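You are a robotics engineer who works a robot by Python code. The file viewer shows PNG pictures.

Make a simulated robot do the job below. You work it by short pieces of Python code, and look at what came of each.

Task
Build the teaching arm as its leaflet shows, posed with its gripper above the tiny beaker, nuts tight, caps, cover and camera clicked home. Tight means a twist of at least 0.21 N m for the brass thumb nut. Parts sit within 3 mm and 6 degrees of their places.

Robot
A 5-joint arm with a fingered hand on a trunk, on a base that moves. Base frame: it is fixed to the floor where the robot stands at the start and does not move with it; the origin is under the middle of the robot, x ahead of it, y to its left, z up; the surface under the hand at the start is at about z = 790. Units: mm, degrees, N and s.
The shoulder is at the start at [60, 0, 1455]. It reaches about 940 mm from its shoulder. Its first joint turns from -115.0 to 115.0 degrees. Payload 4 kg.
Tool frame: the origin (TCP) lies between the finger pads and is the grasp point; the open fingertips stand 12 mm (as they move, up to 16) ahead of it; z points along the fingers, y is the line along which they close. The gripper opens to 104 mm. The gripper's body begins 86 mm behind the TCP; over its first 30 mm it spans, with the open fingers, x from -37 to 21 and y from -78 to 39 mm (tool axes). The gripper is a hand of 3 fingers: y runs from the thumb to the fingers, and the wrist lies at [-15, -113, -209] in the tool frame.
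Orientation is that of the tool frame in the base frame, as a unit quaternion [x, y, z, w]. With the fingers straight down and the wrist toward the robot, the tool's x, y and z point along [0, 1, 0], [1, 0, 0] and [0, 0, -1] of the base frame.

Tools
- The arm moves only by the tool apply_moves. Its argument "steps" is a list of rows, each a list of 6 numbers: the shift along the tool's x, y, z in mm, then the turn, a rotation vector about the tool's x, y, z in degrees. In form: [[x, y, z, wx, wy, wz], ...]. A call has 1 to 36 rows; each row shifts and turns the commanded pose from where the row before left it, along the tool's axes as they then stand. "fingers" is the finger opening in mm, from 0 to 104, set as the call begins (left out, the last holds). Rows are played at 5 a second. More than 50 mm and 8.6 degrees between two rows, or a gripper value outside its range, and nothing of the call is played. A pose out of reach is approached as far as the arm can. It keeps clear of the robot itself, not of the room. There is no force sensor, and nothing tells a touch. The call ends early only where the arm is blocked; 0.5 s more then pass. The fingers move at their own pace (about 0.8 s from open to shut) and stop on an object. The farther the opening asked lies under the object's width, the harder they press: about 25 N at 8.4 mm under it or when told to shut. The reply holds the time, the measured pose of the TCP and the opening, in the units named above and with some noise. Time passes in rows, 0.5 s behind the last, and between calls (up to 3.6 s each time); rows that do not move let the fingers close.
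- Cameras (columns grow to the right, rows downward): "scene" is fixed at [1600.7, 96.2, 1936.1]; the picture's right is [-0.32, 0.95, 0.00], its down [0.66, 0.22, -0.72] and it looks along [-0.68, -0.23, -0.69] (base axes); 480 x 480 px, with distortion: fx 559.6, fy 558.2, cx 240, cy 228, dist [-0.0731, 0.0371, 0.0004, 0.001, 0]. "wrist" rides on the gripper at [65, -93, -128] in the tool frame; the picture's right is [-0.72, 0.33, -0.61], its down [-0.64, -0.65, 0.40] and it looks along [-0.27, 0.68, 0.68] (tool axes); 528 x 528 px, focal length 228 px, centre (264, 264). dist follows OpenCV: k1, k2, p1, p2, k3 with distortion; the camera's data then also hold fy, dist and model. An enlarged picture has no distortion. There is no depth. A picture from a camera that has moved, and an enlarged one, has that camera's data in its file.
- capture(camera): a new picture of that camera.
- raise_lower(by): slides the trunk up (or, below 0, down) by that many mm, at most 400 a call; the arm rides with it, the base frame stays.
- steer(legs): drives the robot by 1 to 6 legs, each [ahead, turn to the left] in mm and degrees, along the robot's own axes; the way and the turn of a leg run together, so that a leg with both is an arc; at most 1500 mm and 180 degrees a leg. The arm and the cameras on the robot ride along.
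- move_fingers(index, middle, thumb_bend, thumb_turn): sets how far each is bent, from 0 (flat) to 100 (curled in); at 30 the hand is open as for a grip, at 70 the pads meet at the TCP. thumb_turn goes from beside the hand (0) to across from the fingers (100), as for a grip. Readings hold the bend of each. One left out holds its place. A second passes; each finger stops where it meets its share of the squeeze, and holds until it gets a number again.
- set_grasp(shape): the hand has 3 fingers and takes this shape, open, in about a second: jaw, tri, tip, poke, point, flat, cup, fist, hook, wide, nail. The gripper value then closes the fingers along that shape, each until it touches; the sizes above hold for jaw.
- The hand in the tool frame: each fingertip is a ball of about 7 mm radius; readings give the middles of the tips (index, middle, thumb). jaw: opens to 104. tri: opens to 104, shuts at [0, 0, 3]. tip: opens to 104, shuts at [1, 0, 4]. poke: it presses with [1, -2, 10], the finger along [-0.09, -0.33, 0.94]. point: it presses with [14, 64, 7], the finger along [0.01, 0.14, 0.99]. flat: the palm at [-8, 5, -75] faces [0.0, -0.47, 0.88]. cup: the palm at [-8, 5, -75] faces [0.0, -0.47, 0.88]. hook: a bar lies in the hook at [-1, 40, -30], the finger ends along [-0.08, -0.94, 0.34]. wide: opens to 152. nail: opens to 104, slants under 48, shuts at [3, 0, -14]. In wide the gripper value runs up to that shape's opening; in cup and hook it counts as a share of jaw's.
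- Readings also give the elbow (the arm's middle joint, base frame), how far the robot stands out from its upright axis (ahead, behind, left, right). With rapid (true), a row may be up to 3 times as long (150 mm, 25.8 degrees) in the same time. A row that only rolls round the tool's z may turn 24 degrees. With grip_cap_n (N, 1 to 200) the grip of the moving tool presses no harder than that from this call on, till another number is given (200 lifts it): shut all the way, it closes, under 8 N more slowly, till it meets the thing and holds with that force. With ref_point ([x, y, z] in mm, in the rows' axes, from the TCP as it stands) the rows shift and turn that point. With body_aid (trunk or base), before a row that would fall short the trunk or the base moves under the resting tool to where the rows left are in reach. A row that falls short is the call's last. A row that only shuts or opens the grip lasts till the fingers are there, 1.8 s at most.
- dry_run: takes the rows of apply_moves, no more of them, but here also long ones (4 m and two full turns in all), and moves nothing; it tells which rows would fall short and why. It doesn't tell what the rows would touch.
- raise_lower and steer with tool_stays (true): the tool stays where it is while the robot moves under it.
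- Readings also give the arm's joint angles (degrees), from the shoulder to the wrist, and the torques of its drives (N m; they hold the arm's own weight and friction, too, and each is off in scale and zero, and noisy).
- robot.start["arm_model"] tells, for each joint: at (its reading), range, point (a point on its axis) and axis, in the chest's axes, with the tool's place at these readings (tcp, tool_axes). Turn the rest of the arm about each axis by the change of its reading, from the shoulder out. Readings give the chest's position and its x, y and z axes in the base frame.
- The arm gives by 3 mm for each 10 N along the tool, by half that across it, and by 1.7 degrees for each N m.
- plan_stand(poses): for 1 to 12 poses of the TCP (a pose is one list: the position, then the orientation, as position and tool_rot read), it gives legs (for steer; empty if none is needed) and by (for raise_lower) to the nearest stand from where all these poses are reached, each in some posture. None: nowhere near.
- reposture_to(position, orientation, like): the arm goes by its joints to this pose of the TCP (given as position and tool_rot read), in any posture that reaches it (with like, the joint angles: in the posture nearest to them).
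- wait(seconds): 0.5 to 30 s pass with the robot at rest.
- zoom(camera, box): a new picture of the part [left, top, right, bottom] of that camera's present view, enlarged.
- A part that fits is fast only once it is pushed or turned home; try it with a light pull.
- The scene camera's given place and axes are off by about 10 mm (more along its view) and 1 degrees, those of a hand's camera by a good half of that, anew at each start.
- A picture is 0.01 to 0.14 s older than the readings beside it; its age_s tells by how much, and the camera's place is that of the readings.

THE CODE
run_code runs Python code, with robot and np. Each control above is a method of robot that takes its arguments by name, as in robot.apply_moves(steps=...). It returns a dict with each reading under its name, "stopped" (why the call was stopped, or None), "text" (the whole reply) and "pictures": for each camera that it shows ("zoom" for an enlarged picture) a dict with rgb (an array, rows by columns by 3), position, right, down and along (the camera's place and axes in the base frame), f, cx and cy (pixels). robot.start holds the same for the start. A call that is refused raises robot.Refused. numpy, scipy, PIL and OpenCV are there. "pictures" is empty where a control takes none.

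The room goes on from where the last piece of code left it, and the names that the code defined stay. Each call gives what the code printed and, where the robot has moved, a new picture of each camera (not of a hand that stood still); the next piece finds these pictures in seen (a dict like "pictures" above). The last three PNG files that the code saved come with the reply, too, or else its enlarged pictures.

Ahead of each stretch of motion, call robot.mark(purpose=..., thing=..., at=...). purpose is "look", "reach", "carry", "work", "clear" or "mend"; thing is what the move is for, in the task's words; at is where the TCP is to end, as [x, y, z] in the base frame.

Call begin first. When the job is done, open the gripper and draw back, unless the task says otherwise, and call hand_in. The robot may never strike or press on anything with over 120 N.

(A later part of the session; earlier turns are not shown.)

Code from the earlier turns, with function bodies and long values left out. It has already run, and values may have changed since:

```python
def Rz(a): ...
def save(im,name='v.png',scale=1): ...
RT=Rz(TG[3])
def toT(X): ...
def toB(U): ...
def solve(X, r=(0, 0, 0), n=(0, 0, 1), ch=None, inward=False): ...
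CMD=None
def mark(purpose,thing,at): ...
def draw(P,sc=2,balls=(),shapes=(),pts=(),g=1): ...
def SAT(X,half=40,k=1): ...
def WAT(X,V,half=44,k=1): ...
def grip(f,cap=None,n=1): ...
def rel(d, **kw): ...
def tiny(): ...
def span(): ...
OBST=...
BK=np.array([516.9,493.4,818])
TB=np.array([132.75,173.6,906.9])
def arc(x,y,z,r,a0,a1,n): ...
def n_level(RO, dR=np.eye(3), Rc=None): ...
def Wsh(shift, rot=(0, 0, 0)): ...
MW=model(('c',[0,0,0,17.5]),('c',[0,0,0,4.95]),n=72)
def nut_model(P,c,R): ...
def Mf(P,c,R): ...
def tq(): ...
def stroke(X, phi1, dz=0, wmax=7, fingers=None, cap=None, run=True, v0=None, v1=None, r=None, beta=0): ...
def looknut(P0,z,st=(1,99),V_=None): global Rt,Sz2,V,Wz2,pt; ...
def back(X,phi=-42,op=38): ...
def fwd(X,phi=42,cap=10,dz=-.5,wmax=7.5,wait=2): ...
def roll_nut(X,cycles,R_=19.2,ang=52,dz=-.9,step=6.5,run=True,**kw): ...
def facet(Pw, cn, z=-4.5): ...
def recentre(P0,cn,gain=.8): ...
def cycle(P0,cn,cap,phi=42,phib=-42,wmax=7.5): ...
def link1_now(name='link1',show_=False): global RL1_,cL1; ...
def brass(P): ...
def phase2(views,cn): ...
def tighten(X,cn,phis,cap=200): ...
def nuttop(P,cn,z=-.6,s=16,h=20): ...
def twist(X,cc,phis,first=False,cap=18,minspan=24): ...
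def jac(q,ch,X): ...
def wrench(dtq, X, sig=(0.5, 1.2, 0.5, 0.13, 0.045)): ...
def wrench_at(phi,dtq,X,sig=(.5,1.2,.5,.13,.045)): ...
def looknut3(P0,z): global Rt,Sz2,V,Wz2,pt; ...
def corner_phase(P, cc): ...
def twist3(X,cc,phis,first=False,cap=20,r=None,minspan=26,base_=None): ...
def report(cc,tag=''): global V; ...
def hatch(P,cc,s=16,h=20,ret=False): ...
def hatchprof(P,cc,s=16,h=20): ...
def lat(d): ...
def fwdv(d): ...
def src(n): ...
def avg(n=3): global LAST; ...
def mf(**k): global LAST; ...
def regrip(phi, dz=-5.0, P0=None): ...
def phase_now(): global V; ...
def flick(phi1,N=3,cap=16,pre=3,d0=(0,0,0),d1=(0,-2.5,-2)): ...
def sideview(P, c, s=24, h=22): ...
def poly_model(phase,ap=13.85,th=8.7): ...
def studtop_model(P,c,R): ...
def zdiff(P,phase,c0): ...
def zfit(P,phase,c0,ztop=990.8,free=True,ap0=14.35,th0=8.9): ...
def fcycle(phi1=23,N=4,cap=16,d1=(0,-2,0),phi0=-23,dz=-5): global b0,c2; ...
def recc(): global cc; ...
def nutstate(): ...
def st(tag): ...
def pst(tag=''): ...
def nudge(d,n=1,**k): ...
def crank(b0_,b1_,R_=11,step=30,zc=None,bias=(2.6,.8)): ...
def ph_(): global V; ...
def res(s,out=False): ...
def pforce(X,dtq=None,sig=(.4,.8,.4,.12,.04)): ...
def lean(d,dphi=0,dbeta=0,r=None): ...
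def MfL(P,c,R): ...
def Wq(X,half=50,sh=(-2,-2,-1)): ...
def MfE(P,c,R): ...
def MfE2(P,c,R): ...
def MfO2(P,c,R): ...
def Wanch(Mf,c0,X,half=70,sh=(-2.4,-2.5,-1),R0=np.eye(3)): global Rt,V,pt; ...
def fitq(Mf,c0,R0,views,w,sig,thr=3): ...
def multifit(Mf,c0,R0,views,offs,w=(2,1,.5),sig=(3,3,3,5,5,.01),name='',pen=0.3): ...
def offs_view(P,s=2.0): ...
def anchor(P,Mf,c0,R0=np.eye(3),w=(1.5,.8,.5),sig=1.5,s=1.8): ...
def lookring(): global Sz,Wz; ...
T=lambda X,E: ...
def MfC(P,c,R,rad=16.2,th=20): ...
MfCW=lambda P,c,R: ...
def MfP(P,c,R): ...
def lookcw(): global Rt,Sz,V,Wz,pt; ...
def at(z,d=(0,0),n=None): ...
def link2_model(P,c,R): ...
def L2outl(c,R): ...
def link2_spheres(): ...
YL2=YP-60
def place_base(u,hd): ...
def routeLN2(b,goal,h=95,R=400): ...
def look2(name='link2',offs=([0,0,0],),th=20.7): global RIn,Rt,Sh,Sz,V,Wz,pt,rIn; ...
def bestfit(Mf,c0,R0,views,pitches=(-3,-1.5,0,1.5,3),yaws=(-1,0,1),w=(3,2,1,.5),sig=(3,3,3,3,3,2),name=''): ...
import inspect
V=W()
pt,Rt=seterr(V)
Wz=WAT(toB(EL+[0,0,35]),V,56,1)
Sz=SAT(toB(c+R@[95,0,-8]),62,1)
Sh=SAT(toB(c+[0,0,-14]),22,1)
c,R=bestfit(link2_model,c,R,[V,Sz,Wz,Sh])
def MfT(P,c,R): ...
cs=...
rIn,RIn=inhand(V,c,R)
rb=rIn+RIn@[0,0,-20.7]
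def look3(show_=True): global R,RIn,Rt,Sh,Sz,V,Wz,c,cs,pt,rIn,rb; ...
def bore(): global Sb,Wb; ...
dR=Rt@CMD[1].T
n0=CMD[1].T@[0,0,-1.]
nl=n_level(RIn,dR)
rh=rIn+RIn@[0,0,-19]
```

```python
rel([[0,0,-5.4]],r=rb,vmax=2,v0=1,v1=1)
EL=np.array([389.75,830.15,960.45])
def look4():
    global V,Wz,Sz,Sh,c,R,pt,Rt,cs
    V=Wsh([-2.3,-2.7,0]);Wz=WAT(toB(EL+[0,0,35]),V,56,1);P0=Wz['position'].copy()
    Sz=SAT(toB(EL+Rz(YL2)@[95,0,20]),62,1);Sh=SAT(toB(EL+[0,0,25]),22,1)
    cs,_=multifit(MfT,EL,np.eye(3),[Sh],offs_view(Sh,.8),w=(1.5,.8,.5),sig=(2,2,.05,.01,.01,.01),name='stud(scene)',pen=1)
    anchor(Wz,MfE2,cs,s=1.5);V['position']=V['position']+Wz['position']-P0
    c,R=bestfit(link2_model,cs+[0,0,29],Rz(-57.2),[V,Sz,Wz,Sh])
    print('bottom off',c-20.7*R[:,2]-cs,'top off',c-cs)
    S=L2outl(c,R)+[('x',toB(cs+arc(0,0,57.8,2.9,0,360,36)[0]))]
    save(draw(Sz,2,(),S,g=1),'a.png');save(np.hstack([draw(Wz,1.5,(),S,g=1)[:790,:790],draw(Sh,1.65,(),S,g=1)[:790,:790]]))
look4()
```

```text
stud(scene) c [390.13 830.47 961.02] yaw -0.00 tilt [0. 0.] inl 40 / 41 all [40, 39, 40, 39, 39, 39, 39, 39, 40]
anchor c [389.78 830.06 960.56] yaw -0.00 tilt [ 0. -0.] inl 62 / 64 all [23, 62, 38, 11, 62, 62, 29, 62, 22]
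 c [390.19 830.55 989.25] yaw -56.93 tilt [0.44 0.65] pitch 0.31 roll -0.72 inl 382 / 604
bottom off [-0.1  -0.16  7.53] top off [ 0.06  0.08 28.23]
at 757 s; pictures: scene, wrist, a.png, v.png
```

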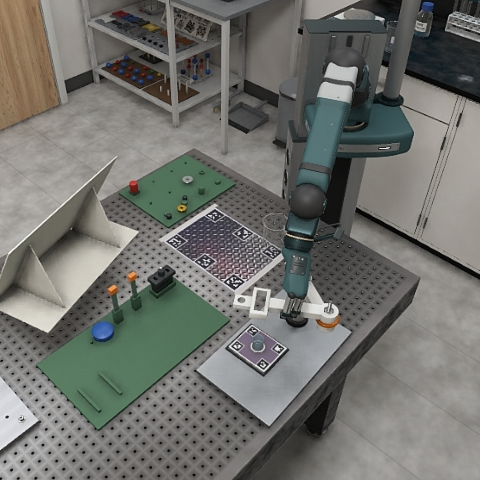

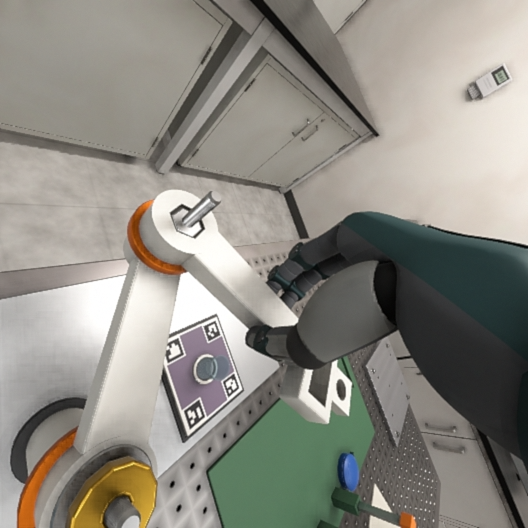

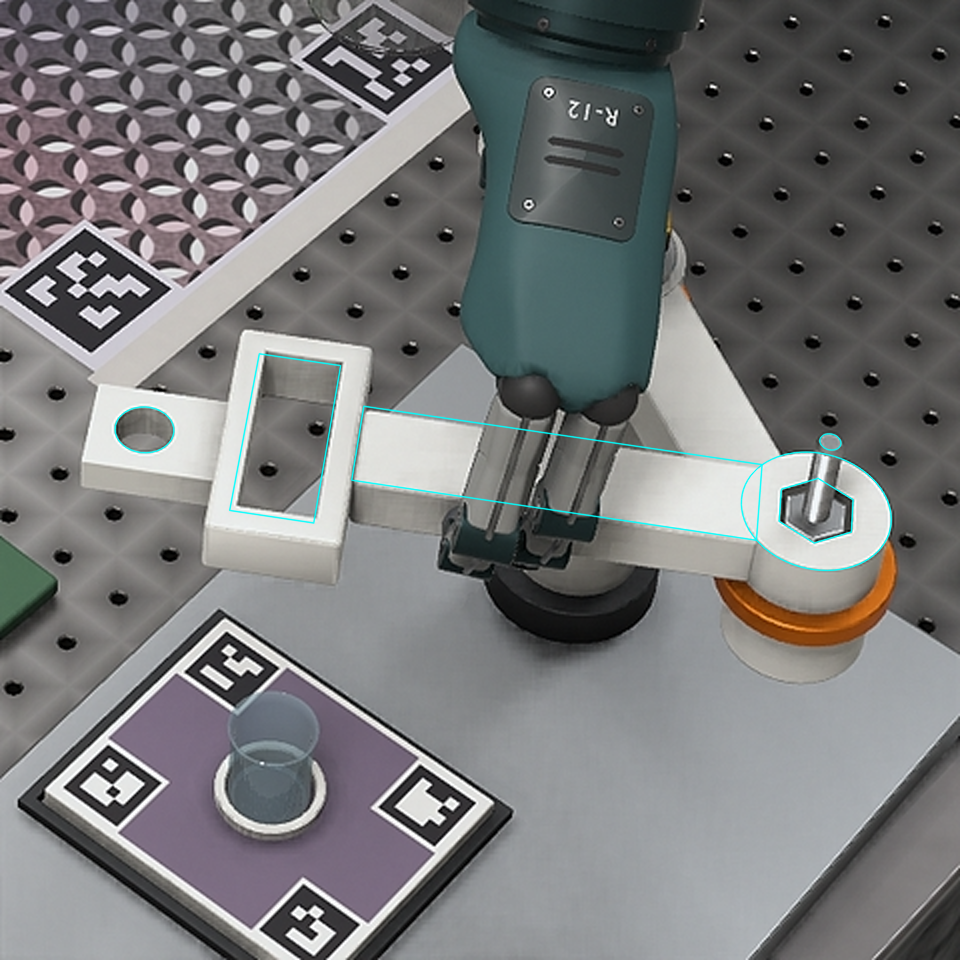

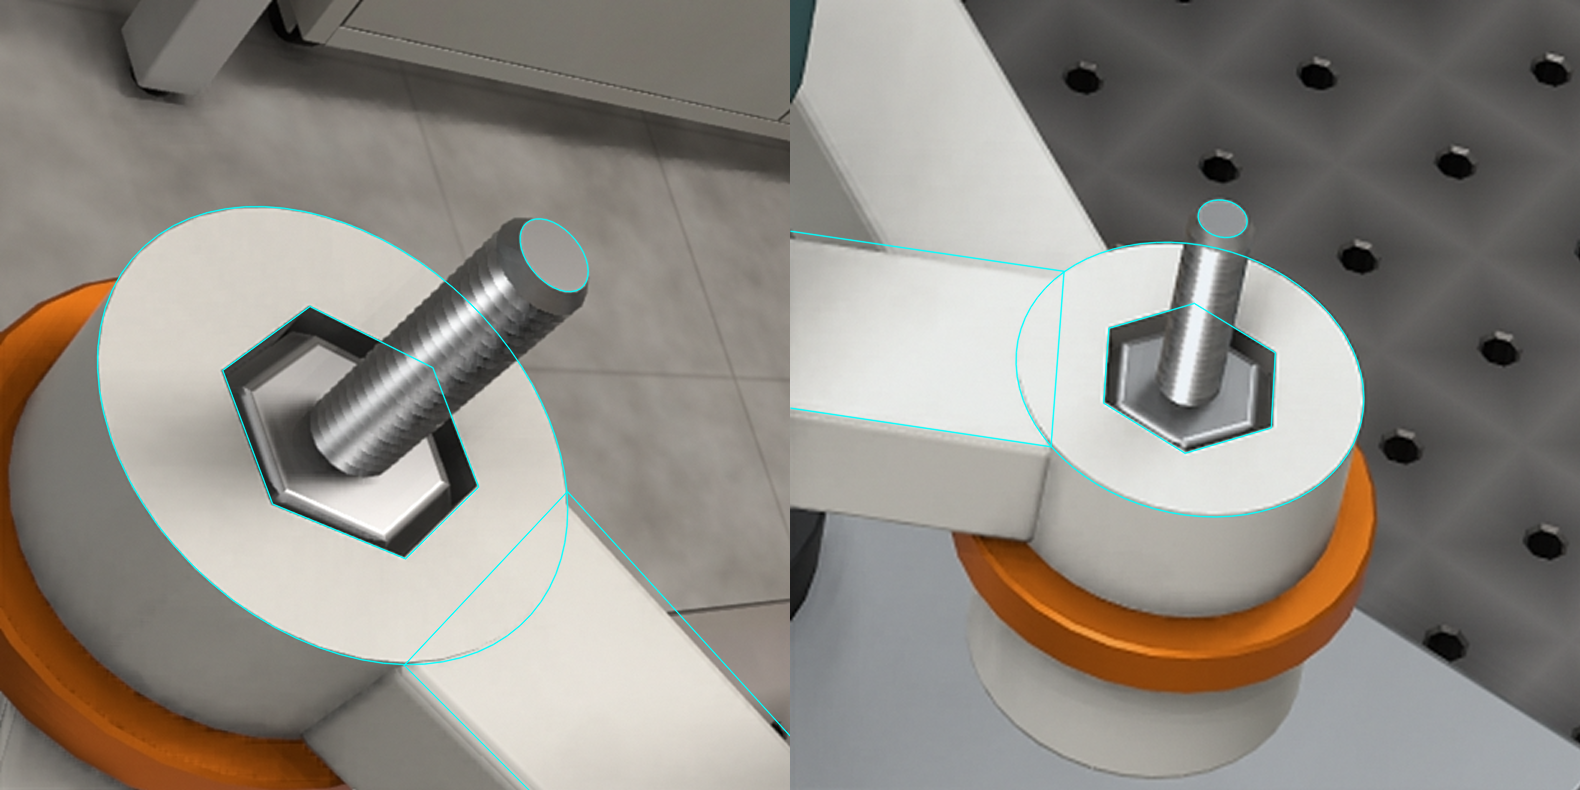

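```python
Sk=SAT(toB([470,705,835]),22,1)
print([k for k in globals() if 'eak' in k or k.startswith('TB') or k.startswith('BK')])
Wk=WAT(toB([470,705,835]),V,34,1)
S=[('c',[470,705,z,r]) for z,r in ((852,13),(818,16.5))]
save(np.hstack([draw(Wk,1.5,(),S,g=1)[:790,:790],draw(Sk,1.65,(),S,g=1)[:790,:790]]))
```

```text
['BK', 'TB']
at 757 s; pictures: v.png
```

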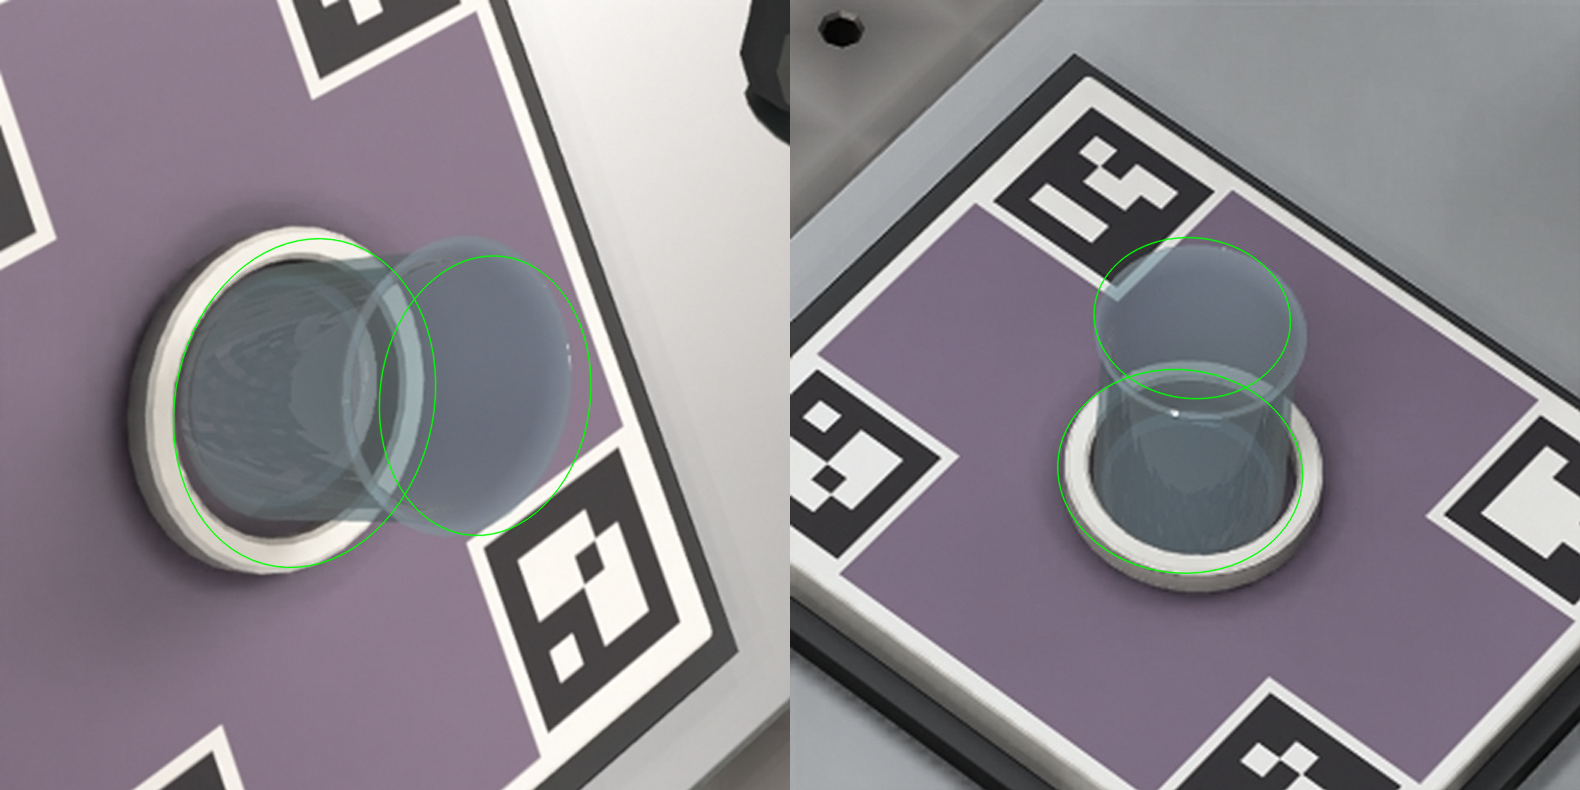

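```python
print(TB,BK)
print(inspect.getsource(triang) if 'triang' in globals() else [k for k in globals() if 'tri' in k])
def ray(P,uv):
    d=P['along']+P['right']*(uv[0]-P['cx'])/P['f']+P['down']*(uv[1]-P['cy'])/P['f'];return P['position'],d/np.linalg.norm(d)
def tri2(*obs):
    A=np.zeros((3,3));b=np.zeros(3)
    for P,uv in obs:
        o,d=ray(P,uv);M=np.eye(3)-np.outer(d,d);A+=M;b+=M@o
    X=np.linalg.solve(A,b);return toT(X),[np.linalg.norm(np.cross(X-ray(P,uv)[0],ray(P,uv)[1])) for P,uv in obs]
print('rim',tri2((Wk,np.array([457,386])/1.5),(Sk,np.array([1201-790,329])/1.65)))
print('ring',tri2((Wk,np.array([285,400])/1.5),(Sk,np.array([1191-790,467])/1.65)))
tiny()
```

```text
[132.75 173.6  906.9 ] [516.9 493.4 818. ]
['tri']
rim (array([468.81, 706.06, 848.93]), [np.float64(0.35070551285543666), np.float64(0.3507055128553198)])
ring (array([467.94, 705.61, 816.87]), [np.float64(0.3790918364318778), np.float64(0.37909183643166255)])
at 757 s; pictures: none.png
```

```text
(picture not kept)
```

```python
rel([[-1.15,-0.75,0]],vmax=1,v0=.7,v1=.7)
mark('clear','link 2',toB([436,759,983]))
grip(48,n=2)
look4();print(span() if callable(span) else span)
```

```text
stud(scene) c [389.53 830.35 960.47] yaw 0.00 tilt [ 0. -0.] inl 42 / 42 all [42, 42, 42, 42, 42, 42, 42, 42, 42]
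anchor c [389.61 830.21 961.28] yaw 0.00 tilt [-0.  0.] inl 61 / 63 all [22, 20, 44, 59, 59, 42, 60, 61, 29]
 c [389.9  830.03 989.21] yaw -58.12 tilt [ 1.12 -1.42] pitch -1.80 roll -0.20 inl 388 / 559
bottom off [-0.04  0.19  8.05] top off [ 0.37 -0.32 28.74]
63.099999999999994
at 759 s; pictures: scene, wrist, a.png, v.png
```

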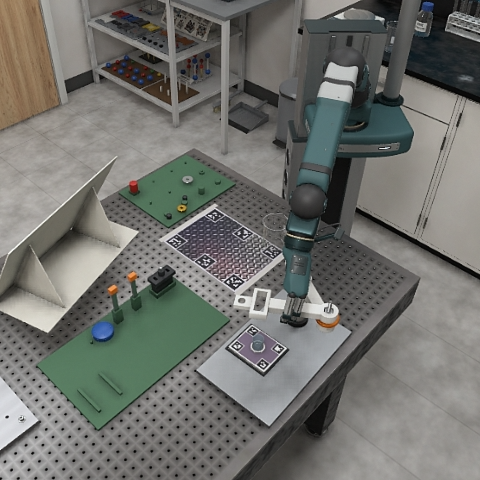

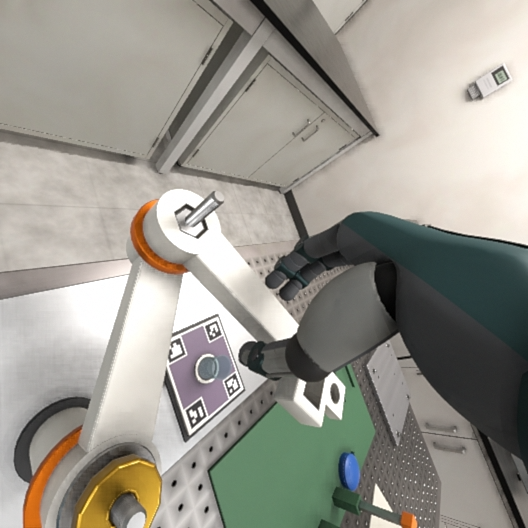

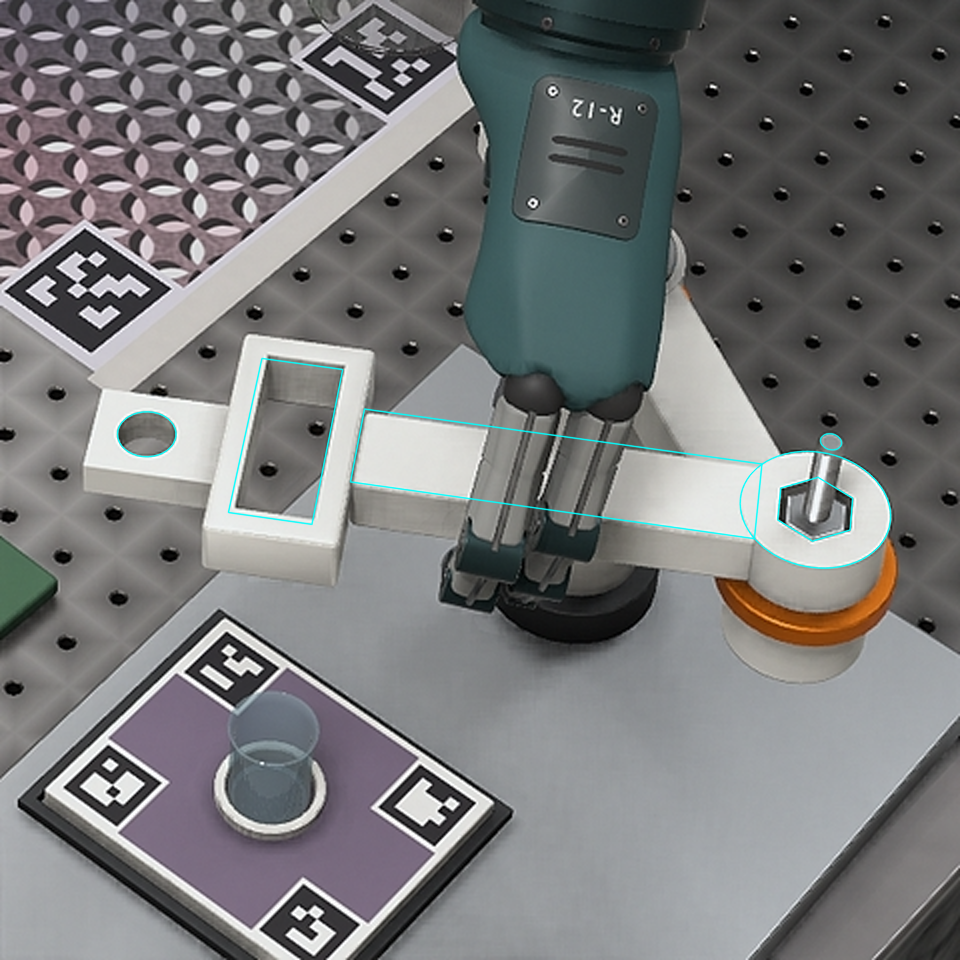

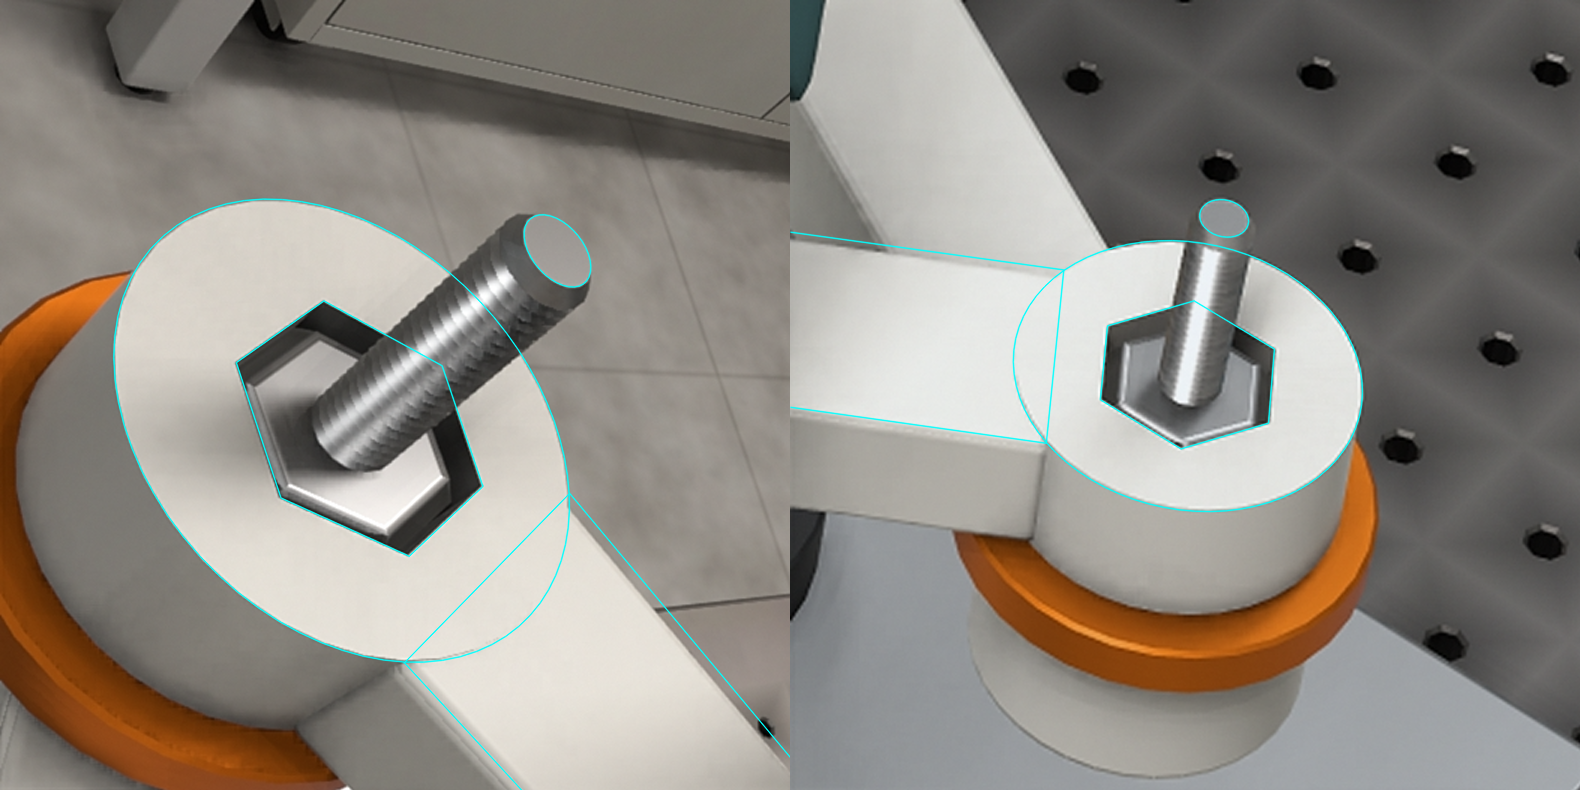

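```python
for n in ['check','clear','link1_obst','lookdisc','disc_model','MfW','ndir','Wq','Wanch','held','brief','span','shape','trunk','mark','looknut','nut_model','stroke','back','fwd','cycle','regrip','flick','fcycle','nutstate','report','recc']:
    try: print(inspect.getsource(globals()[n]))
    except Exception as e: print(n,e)
print(OBST);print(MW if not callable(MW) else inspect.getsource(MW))
tiny()
```

```text
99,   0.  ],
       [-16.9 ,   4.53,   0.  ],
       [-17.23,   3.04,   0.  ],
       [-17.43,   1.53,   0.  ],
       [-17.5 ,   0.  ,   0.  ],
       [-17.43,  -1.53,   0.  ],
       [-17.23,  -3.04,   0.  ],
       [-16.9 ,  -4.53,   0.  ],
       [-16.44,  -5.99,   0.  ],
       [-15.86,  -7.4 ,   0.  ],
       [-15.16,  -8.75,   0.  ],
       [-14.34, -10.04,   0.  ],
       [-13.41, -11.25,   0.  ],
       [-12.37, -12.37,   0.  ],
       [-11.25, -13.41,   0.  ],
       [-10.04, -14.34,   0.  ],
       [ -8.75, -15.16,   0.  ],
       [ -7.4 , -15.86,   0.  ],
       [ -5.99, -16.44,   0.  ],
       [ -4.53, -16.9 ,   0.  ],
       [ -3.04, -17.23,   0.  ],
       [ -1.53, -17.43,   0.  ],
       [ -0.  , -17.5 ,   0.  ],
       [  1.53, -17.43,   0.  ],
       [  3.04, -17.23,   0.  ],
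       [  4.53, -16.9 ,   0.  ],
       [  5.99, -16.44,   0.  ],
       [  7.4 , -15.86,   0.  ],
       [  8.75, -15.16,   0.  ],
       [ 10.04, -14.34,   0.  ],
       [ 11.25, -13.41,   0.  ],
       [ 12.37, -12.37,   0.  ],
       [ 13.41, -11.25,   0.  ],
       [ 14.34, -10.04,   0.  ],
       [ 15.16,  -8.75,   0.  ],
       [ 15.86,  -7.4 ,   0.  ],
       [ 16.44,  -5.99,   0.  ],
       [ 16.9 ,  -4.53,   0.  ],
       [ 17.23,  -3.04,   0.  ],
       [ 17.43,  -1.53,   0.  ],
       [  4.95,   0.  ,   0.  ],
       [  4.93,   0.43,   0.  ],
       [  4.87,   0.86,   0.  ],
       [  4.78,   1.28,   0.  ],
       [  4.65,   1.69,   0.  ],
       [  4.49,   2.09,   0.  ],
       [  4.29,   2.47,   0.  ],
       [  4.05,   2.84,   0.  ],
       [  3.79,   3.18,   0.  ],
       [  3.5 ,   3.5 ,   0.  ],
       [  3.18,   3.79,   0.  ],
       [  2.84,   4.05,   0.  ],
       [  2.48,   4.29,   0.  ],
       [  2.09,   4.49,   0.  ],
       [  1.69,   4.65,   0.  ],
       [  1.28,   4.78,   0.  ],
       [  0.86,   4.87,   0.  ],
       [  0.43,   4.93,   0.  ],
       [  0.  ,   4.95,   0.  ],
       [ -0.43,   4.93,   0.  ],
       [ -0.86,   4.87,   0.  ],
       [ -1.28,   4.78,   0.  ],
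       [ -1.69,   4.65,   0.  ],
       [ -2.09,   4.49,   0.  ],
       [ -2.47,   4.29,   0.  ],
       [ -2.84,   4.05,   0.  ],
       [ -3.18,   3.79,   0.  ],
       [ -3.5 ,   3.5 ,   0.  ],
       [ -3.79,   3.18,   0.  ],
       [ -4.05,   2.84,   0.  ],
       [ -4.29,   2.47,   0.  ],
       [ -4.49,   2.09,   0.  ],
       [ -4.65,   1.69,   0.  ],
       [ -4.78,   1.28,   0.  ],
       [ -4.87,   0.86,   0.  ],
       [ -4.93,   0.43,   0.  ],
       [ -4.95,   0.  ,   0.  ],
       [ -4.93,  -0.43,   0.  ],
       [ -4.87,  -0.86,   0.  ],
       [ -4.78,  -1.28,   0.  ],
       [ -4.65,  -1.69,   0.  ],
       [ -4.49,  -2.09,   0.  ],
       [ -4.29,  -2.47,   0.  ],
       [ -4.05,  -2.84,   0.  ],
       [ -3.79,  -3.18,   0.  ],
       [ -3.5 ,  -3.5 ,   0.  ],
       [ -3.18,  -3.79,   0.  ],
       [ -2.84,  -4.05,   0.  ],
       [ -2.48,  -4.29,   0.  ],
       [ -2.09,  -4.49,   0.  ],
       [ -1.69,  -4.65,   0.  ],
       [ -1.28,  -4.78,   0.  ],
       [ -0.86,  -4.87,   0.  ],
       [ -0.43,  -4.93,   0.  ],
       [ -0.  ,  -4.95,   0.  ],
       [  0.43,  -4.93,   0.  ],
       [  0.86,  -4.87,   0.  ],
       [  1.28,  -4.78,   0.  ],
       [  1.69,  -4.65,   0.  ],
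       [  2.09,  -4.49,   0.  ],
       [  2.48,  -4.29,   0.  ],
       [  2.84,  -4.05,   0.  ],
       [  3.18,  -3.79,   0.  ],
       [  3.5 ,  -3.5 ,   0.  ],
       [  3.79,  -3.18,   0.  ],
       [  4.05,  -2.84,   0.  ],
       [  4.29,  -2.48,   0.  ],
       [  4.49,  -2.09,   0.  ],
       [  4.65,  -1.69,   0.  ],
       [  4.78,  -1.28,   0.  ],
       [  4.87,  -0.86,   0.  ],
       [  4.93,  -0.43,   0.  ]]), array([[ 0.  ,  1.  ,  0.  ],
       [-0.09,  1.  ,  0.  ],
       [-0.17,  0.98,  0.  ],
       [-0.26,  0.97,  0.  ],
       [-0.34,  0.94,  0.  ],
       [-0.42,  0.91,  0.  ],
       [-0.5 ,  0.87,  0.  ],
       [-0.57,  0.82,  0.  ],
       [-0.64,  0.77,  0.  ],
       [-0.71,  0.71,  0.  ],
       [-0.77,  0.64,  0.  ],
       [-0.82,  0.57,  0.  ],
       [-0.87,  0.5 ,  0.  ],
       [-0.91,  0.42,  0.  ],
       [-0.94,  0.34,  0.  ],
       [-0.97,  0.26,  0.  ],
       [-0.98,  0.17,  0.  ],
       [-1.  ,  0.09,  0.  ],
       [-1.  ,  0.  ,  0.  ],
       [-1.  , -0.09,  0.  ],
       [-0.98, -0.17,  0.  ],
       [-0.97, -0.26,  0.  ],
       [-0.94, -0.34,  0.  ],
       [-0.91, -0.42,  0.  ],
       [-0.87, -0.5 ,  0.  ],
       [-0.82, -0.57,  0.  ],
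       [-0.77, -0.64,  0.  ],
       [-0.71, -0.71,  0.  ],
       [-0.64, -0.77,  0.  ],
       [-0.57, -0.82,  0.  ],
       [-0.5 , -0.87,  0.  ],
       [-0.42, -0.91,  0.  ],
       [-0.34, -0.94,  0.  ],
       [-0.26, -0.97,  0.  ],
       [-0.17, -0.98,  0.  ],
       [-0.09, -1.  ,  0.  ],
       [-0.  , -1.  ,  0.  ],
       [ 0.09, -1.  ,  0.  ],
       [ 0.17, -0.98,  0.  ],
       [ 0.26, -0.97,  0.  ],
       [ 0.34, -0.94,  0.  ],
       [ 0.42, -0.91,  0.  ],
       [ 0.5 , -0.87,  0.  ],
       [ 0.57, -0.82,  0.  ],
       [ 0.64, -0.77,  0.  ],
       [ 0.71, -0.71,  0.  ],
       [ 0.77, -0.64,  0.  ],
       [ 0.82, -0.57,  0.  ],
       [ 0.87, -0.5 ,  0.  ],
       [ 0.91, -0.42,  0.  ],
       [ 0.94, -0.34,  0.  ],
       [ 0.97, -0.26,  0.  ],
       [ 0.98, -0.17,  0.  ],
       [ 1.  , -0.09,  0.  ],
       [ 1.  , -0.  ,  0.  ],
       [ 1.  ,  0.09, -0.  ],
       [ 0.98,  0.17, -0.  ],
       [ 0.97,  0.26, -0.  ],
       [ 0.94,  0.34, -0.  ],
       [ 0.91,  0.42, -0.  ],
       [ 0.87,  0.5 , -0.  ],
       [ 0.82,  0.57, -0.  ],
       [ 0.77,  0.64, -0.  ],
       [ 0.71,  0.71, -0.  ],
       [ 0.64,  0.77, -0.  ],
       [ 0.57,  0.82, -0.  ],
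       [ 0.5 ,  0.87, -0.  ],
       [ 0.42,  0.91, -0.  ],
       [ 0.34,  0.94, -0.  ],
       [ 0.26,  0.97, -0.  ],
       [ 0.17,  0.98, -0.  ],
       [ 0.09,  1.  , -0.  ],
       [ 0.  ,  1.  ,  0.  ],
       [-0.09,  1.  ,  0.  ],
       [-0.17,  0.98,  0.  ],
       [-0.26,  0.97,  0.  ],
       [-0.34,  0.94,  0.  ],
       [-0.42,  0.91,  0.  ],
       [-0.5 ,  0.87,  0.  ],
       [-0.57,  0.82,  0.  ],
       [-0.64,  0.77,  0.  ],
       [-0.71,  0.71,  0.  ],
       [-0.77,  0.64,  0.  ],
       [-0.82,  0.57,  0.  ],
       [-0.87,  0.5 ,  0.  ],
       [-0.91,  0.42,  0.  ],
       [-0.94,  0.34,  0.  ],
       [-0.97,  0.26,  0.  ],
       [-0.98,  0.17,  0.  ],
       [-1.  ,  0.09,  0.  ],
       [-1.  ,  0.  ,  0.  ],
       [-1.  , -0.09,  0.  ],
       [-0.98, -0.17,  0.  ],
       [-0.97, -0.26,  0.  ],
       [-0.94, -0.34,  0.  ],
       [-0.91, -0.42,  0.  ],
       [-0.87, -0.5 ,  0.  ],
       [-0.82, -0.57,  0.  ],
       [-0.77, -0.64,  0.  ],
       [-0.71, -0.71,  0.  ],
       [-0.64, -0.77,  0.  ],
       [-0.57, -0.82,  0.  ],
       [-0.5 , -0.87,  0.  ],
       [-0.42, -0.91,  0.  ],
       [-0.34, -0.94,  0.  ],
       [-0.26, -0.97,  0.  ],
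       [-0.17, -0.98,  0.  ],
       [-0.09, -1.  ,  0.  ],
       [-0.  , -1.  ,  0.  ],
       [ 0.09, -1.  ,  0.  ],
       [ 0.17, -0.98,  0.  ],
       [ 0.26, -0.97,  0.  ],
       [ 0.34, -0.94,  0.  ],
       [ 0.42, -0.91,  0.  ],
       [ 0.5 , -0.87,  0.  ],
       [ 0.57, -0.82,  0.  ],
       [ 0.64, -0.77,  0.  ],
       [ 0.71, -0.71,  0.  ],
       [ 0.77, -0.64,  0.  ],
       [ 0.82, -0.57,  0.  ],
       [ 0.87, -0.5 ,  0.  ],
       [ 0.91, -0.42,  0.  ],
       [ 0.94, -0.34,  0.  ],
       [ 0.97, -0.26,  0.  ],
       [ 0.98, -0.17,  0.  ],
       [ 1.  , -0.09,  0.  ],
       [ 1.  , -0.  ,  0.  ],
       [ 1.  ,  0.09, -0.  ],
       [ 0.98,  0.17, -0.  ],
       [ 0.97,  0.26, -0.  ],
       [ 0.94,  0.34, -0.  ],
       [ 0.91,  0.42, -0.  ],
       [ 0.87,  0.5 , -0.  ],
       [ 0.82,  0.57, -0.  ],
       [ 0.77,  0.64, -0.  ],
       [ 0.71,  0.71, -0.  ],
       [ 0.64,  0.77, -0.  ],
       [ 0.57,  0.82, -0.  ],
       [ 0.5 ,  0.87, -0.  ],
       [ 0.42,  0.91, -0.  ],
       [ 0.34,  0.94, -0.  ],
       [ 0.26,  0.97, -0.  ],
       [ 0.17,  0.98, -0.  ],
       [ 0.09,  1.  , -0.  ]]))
at 759 s; pictures: none.png
```

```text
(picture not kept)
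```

```python
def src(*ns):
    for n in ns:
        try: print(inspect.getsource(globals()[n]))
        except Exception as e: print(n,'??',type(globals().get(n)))
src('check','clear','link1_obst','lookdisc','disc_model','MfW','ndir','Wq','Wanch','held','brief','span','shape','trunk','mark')
print(OBST)
tiny()
```

```text
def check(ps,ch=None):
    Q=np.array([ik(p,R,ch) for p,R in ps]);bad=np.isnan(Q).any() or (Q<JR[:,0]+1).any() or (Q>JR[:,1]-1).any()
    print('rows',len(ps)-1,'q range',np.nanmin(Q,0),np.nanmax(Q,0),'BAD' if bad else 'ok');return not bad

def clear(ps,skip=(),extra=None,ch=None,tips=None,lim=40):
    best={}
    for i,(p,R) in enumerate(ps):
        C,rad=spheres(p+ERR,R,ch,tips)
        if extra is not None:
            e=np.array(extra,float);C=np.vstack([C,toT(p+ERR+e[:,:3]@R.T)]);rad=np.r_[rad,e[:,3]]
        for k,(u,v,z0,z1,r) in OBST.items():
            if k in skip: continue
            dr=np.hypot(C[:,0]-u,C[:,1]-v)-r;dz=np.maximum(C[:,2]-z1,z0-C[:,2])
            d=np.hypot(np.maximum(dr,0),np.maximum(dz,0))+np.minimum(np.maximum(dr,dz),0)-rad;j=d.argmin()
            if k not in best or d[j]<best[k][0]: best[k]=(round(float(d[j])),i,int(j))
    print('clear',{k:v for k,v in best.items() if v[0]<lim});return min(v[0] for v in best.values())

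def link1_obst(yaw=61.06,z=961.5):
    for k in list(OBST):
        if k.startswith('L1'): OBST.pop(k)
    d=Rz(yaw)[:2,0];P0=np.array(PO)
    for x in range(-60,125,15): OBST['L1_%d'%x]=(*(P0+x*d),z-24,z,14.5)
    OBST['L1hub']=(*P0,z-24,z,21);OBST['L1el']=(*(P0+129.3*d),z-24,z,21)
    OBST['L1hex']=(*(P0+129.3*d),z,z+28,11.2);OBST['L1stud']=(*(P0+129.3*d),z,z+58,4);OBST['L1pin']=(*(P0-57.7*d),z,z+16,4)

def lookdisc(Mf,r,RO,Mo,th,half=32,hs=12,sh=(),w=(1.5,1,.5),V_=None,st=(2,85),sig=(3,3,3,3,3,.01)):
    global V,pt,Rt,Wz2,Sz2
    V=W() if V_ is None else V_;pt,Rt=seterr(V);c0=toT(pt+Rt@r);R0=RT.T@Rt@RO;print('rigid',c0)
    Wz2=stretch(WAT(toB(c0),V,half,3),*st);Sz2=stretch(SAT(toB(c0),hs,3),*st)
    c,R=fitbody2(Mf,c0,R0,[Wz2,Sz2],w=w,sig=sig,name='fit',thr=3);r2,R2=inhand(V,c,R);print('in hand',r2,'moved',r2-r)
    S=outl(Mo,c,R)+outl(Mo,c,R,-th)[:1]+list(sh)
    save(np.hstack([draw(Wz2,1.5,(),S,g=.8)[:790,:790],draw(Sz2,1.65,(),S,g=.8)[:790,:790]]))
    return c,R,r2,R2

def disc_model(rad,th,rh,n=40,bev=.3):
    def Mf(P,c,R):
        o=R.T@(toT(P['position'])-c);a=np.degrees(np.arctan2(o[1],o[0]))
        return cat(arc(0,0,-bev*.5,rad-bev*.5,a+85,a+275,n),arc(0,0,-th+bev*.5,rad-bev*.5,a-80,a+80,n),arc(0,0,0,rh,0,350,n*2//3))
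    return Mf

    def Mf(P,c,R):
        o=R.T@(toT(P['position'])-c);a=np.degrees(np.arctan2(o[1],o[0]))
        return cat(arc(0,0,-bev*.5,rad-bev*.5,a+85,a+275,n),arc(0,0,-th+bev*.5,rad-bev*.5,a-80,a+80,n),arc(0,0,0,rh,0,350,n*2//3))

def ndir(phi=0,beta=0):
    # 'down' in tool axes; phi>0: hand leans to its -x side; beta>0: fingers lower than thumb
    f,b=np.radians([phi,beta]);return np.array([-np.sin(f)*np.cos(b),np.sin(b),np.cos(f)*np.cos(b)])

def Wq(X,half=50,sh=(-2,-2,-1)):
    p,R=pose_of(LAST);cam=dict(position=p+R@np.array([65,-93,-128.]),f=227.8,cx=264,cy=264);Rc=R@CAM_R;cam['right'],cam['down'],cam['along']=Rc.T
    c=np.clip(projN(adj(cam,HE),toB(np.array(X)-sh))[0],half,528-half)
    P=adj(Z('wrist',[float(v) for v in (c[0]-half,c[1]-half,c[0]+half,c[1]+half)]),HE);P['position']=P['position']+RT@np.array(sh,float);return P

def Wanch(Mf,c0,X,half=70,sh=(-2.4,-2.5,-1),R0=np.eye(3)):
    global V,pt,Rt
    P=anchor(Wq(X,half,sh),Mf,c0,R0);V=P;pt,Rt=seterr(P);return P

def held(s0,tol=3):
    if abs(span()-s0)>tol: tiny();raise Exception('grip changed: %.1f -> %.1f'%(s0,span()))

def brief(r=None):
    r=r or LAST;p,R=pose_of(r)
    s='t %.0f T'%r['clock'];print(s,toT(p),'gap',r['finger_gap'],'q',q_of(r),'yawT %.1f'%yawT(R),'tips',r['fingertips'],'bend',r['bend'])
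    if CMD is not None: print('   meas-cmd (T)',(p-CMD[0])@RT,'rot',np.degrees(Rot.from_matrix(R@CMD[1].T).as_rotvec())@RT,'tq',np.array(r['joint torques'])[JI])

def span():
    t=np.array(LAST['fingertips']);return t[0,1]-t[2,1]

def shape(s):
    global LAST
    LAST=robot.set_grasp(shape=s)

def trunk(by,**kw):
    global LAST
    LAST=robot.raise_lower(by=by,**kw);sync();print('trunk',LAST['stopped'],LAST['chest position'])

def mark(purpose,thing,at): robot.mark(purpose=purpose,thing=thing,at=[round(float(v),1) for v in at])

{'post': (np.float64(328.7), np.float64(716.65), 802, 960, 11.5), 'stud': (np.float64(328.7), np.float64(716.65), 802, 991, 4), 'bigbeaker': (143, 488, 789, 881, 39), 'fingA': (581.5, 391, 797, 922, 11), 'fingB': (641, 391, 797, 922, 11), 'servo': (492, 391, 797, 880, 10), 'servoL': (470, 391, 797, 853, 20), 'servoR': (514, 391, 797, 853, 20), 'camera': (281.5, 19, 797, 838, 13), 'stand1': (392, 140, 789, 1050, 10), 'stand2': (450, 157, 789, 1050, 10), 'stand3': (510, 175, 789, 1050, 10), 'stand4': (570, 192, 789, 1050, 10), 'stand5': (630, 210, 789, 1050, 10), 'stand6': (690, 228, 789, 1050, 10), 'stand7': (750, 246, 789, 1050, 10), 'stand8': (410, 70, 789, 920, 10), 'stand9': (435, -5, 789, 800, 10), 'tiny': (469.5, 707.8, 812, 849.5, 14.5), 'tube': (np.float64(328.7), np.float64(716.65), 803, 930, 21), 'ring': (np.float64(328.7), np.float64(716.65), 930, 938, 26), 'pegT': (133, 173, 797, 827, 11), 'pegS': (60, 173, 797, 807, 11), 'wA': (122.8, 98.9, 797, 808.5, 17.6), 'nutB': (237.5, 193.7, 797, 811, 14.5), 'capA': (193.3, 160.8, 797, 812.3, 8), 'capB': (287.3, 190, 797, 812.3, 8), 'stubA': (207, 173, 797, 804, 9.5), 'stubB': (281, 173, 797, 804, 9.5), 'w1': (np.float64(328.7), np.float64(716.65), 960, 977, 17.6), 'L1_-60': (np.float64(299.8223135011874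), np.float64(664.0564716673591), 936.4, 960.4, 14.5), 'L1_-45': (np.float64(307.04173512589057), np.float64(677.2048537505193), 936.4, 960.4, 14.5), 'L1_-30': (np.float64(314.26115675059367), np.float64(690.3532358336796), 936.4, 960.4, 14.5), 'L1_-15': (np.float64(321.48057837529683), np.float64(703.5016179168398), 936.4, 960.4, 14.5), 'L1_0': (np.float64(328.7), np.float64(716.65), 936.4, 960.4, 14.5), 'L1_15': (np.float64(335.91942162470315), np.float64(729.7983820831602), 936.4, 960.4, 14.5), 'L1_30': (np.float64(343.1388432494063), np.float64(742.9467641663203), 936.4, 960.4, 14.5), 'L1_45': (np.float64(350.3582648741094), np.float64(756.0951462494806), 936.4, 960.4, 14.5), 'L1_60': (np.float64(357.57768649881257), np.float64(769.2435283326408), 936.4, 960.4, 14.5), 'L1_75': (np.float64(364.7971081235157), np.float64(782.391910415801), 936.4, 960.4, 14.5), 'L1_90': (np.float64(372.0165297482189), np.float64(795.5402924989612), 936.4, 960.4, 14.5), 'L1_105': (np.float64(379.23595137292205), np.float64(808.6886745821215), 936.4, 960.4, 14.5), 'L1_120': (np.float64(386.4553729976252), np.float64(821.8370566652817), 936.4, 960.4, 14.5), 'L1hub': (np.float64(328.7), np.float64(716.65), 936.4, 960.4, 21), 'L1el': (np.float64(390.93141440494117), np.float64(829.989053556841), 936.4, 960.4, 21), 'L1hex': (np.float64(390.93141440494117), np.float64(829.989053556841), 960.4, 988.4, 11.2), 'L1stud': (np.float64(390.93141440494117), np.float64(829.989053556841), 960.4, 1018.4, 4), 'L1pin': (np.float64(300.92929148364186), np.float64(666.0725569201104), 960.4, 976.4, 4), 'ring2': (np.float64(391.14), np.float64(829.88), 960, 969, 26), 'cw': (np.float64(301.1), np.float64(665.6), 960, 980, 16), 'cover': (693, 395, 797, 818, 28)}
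at 759 s; pictures: none.png
```

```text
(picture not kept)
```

```python
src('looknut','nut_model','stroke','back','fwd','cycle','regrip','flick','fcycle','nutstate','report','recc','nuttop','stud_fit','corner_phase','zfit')
tiny()
```

```text
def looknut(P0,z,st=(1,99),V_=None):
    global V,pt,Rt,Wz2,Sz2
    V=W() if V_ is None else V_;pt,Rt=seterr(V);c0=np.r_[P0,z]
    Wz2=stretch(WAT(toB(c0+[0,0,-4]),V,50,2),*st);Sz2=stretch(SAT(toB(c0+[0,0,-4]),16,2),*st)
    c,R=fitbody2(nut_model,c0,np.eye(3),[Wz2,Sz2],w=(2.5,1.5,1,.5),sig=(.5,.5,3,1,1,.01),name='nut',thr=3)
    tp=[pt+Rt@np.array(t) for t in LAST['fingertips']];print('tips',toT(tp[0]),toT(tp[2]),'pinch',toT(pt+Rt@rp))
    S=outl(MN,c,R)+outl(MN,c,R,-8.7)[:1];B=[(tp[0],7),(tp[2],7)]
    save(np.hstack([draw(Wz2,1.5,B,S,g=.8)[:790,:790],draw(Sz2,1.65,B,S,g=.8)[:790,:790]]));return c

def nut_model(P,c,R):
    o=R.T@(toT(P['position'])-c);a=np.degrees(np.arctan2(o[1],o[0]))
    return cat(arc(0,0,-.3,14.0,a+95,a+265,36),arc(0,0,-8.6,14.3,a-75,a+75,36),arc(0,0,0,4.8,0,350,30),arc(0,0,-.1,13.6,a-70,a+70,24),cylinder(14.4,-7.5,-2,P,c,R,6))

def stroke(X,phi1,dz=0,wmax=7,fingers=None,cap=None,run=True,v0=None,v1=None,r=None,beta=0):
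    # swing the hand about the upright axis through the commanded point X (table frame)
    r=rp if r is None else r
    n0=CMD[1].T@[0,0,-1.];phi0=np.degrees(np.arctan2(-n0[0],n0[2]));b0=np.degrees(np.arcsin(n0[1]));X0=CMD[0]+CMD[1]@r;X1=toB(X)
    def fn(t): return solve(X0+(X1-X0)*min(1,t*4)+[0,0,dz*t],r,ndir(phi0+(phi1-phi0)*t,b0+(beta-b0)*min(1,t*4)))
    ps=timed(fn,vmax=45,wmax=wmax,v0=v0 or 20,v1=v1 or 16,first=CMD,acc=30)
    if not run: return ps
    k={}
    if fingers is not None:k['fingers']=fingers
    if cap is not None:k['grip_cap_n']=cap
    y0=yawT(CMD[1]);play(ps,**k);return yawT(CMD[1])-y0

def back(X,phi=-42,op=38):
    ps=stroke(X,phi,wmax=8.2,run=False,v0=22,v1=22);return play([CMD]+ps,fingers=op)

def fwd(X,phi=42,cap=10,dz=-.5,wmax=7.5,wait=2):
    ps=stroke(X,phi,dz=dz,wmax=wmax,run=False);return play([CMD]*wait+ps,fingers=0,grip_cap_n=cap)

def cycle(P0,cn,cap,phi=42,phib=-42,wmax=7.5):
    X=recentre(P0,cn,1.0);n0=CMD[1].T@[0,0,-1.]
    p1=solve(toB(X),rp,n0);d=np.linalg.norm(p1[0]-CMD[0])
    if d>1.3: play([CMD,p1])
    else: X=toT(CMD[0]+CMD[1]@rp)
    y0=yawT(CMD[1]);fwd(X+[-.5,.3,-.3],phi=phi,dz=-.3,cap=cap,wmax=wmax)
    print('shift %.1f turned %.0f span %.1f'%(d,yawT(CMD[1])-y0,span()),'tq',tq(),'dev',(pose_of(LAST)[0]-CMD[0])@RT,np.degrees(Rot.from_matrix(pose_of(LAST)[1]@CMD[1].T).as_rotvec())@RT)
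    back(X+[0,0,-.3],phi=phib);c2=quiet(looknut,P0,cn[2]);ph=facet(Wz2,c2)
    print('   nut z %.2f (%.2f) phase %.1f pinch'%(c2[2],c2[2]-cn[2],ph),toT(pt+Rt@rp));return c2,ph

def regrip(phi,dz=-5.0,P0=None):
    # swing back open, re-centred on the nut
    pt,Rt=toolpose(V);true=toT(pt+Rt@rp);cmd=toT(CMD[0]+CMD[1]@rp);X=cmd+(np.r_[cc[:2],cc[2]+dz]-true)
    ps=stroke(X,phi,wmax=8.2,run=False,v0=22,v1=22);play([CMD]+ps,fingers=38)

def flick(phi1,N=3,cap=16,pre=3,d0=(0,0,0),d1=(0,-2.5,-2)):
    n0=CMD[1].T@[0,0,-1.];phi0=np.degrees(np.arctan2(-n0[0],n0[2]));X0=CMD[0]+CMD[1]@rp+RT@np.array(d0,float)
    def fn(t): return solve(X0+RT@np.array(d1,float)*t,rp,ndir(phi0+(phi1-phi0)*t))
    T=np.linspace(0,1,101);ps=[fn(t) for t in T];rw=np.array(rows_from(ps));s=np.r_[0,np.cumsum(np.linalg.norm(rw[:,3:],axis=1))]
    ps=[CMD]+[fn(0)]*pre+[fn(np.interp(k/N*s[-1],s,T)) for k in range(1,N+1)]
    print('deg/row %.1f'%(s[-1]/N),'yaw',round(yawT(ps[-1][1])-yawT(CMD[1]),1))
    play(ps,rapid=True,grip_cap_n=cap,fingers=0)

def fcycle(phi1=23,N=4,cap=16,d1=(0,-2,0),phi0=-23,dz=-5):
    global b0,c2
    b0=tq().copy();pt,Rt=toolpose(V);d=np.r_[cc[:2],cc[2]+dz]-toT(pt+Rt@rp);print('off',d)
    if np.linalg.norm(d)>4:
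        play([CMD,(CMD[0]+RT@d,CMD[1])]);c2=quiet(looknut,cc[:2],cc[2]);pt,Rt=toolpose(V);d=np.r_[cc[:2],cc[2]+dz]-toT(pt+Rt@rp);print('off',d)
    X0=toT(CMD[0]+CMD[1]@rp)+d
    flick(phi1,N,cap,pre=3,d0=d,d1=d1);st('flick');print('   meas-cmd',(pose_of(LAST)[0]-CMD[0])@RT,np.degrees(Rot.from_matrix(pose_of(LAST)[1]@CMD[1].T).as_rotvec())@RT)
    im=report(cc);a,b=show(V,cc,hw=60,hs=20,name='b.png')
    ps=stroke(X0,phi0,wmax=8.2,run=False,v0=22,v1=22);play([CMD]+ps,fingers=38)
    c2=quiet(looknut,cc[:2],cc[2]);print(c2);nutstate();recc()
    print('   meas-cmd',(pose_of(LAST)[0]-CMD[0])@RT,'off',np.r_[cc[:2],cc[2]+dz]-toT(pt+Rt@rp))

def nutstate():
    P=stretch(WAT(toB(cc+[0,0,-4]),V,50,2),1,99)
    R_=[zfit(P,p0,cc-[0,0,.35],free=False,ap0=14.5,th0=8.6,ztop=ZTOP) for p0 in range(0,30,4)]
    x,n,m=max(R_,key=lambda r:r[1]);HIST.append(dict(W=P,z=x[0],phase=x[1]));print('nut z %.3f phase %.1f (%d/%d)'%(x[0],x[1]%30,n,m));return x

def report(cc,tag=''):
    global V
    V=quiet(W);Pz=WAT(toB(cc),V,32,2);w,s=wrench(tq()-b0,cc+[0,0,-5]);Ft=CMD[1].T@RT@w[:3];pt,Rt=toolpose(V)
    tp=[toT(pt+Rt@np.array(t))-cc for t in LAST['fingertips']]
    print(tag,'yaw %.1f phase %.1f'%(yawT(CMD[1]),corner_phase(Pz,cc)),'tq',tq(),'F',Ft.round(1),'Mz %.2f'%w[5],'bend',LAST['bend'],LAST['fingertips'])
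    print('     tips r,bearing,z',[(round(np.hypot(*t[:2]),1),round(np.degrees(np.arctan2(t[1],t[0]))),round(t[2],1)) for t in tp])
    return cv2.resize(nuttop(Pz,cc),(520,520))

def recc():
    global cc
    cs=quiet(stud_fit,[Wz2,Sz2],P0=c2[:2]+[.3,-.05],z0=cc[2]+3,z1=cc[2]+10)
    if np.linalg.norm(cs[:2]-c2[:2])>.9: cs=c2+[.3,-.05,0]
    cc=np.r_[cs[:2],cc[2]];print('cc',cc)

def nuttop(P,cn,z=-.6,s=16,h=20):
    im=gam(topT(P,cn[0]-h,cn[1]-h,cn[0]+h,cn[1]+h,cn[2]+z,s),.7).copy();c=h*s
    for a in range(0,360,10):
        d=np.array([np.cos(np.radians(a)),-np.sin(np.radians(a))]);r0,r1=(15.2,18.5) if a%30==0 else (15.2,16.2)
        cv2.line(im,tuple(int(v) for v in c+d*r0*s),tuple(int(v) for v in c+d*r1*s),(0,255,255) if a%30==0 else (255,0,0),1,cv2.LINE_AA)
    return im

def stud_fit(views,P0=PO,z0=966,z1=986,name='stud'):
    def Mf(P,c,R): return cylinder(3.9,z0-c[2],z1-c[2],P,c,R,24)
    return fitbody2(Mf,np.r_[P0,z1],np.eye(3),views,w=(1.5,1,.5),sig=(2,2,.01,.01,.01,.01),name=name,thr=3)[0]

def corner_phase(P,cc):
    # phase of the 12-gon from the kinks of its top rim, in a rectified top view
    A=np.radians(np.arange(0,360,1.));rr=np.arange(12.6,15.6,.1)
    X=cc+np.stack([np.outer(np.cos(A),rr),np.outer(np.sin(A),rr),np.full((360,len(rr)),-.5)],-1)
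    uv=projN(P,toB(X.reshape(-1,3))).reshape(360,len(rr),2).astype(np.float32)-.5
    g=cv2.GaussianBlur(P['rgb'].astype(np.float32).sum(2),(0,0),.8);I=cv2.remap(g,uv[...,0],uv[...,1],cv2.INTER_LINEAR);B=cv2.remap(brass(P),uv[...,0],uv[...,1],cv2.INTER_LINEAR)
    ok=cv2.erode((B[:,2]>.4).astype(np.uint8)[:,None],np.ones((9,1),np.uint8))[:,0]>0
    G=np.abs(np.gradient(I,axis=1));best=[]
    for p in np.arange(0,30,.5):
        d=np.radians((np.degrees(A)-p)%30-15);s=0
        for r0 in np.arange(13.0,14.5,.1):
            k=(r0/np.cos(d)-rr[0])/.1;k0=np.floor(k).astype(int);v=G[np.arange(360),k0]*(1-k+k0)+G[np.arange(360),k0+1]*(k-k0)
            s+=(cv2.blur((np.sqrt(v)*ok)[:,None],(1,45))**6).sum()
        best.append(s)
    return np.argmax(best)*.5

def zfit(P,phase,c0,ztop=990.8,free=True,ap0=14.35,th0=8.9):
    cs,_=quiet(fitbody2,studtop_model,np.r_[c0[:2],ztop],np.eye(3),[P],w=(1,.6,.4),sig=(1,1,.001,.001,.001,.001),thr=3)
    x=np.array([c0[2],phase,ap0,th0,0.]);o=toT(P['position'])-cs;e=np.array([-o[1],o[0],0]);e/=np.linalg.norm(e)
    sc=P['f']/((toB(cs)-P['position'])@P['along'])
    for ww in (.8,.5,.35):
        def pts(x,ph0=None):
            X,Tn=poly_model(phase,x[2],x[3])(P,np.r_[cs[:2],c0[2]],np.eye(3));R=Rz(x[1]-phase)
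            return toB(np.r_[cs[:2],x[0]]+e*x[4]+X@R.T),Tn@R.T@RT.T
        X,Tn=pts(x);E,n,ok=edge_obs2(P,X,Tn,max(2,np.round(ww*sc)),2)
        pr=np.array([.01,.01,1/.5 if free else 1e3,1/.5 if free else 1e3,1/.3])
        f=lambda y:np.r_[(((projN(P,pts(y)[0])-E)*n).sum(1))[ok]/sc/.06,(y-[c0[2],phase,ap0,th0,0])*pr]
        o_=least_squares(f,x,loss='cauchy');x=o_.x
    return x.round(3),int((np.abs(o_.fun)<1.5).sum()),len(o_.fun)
at 759 s; pictures: none.png
```

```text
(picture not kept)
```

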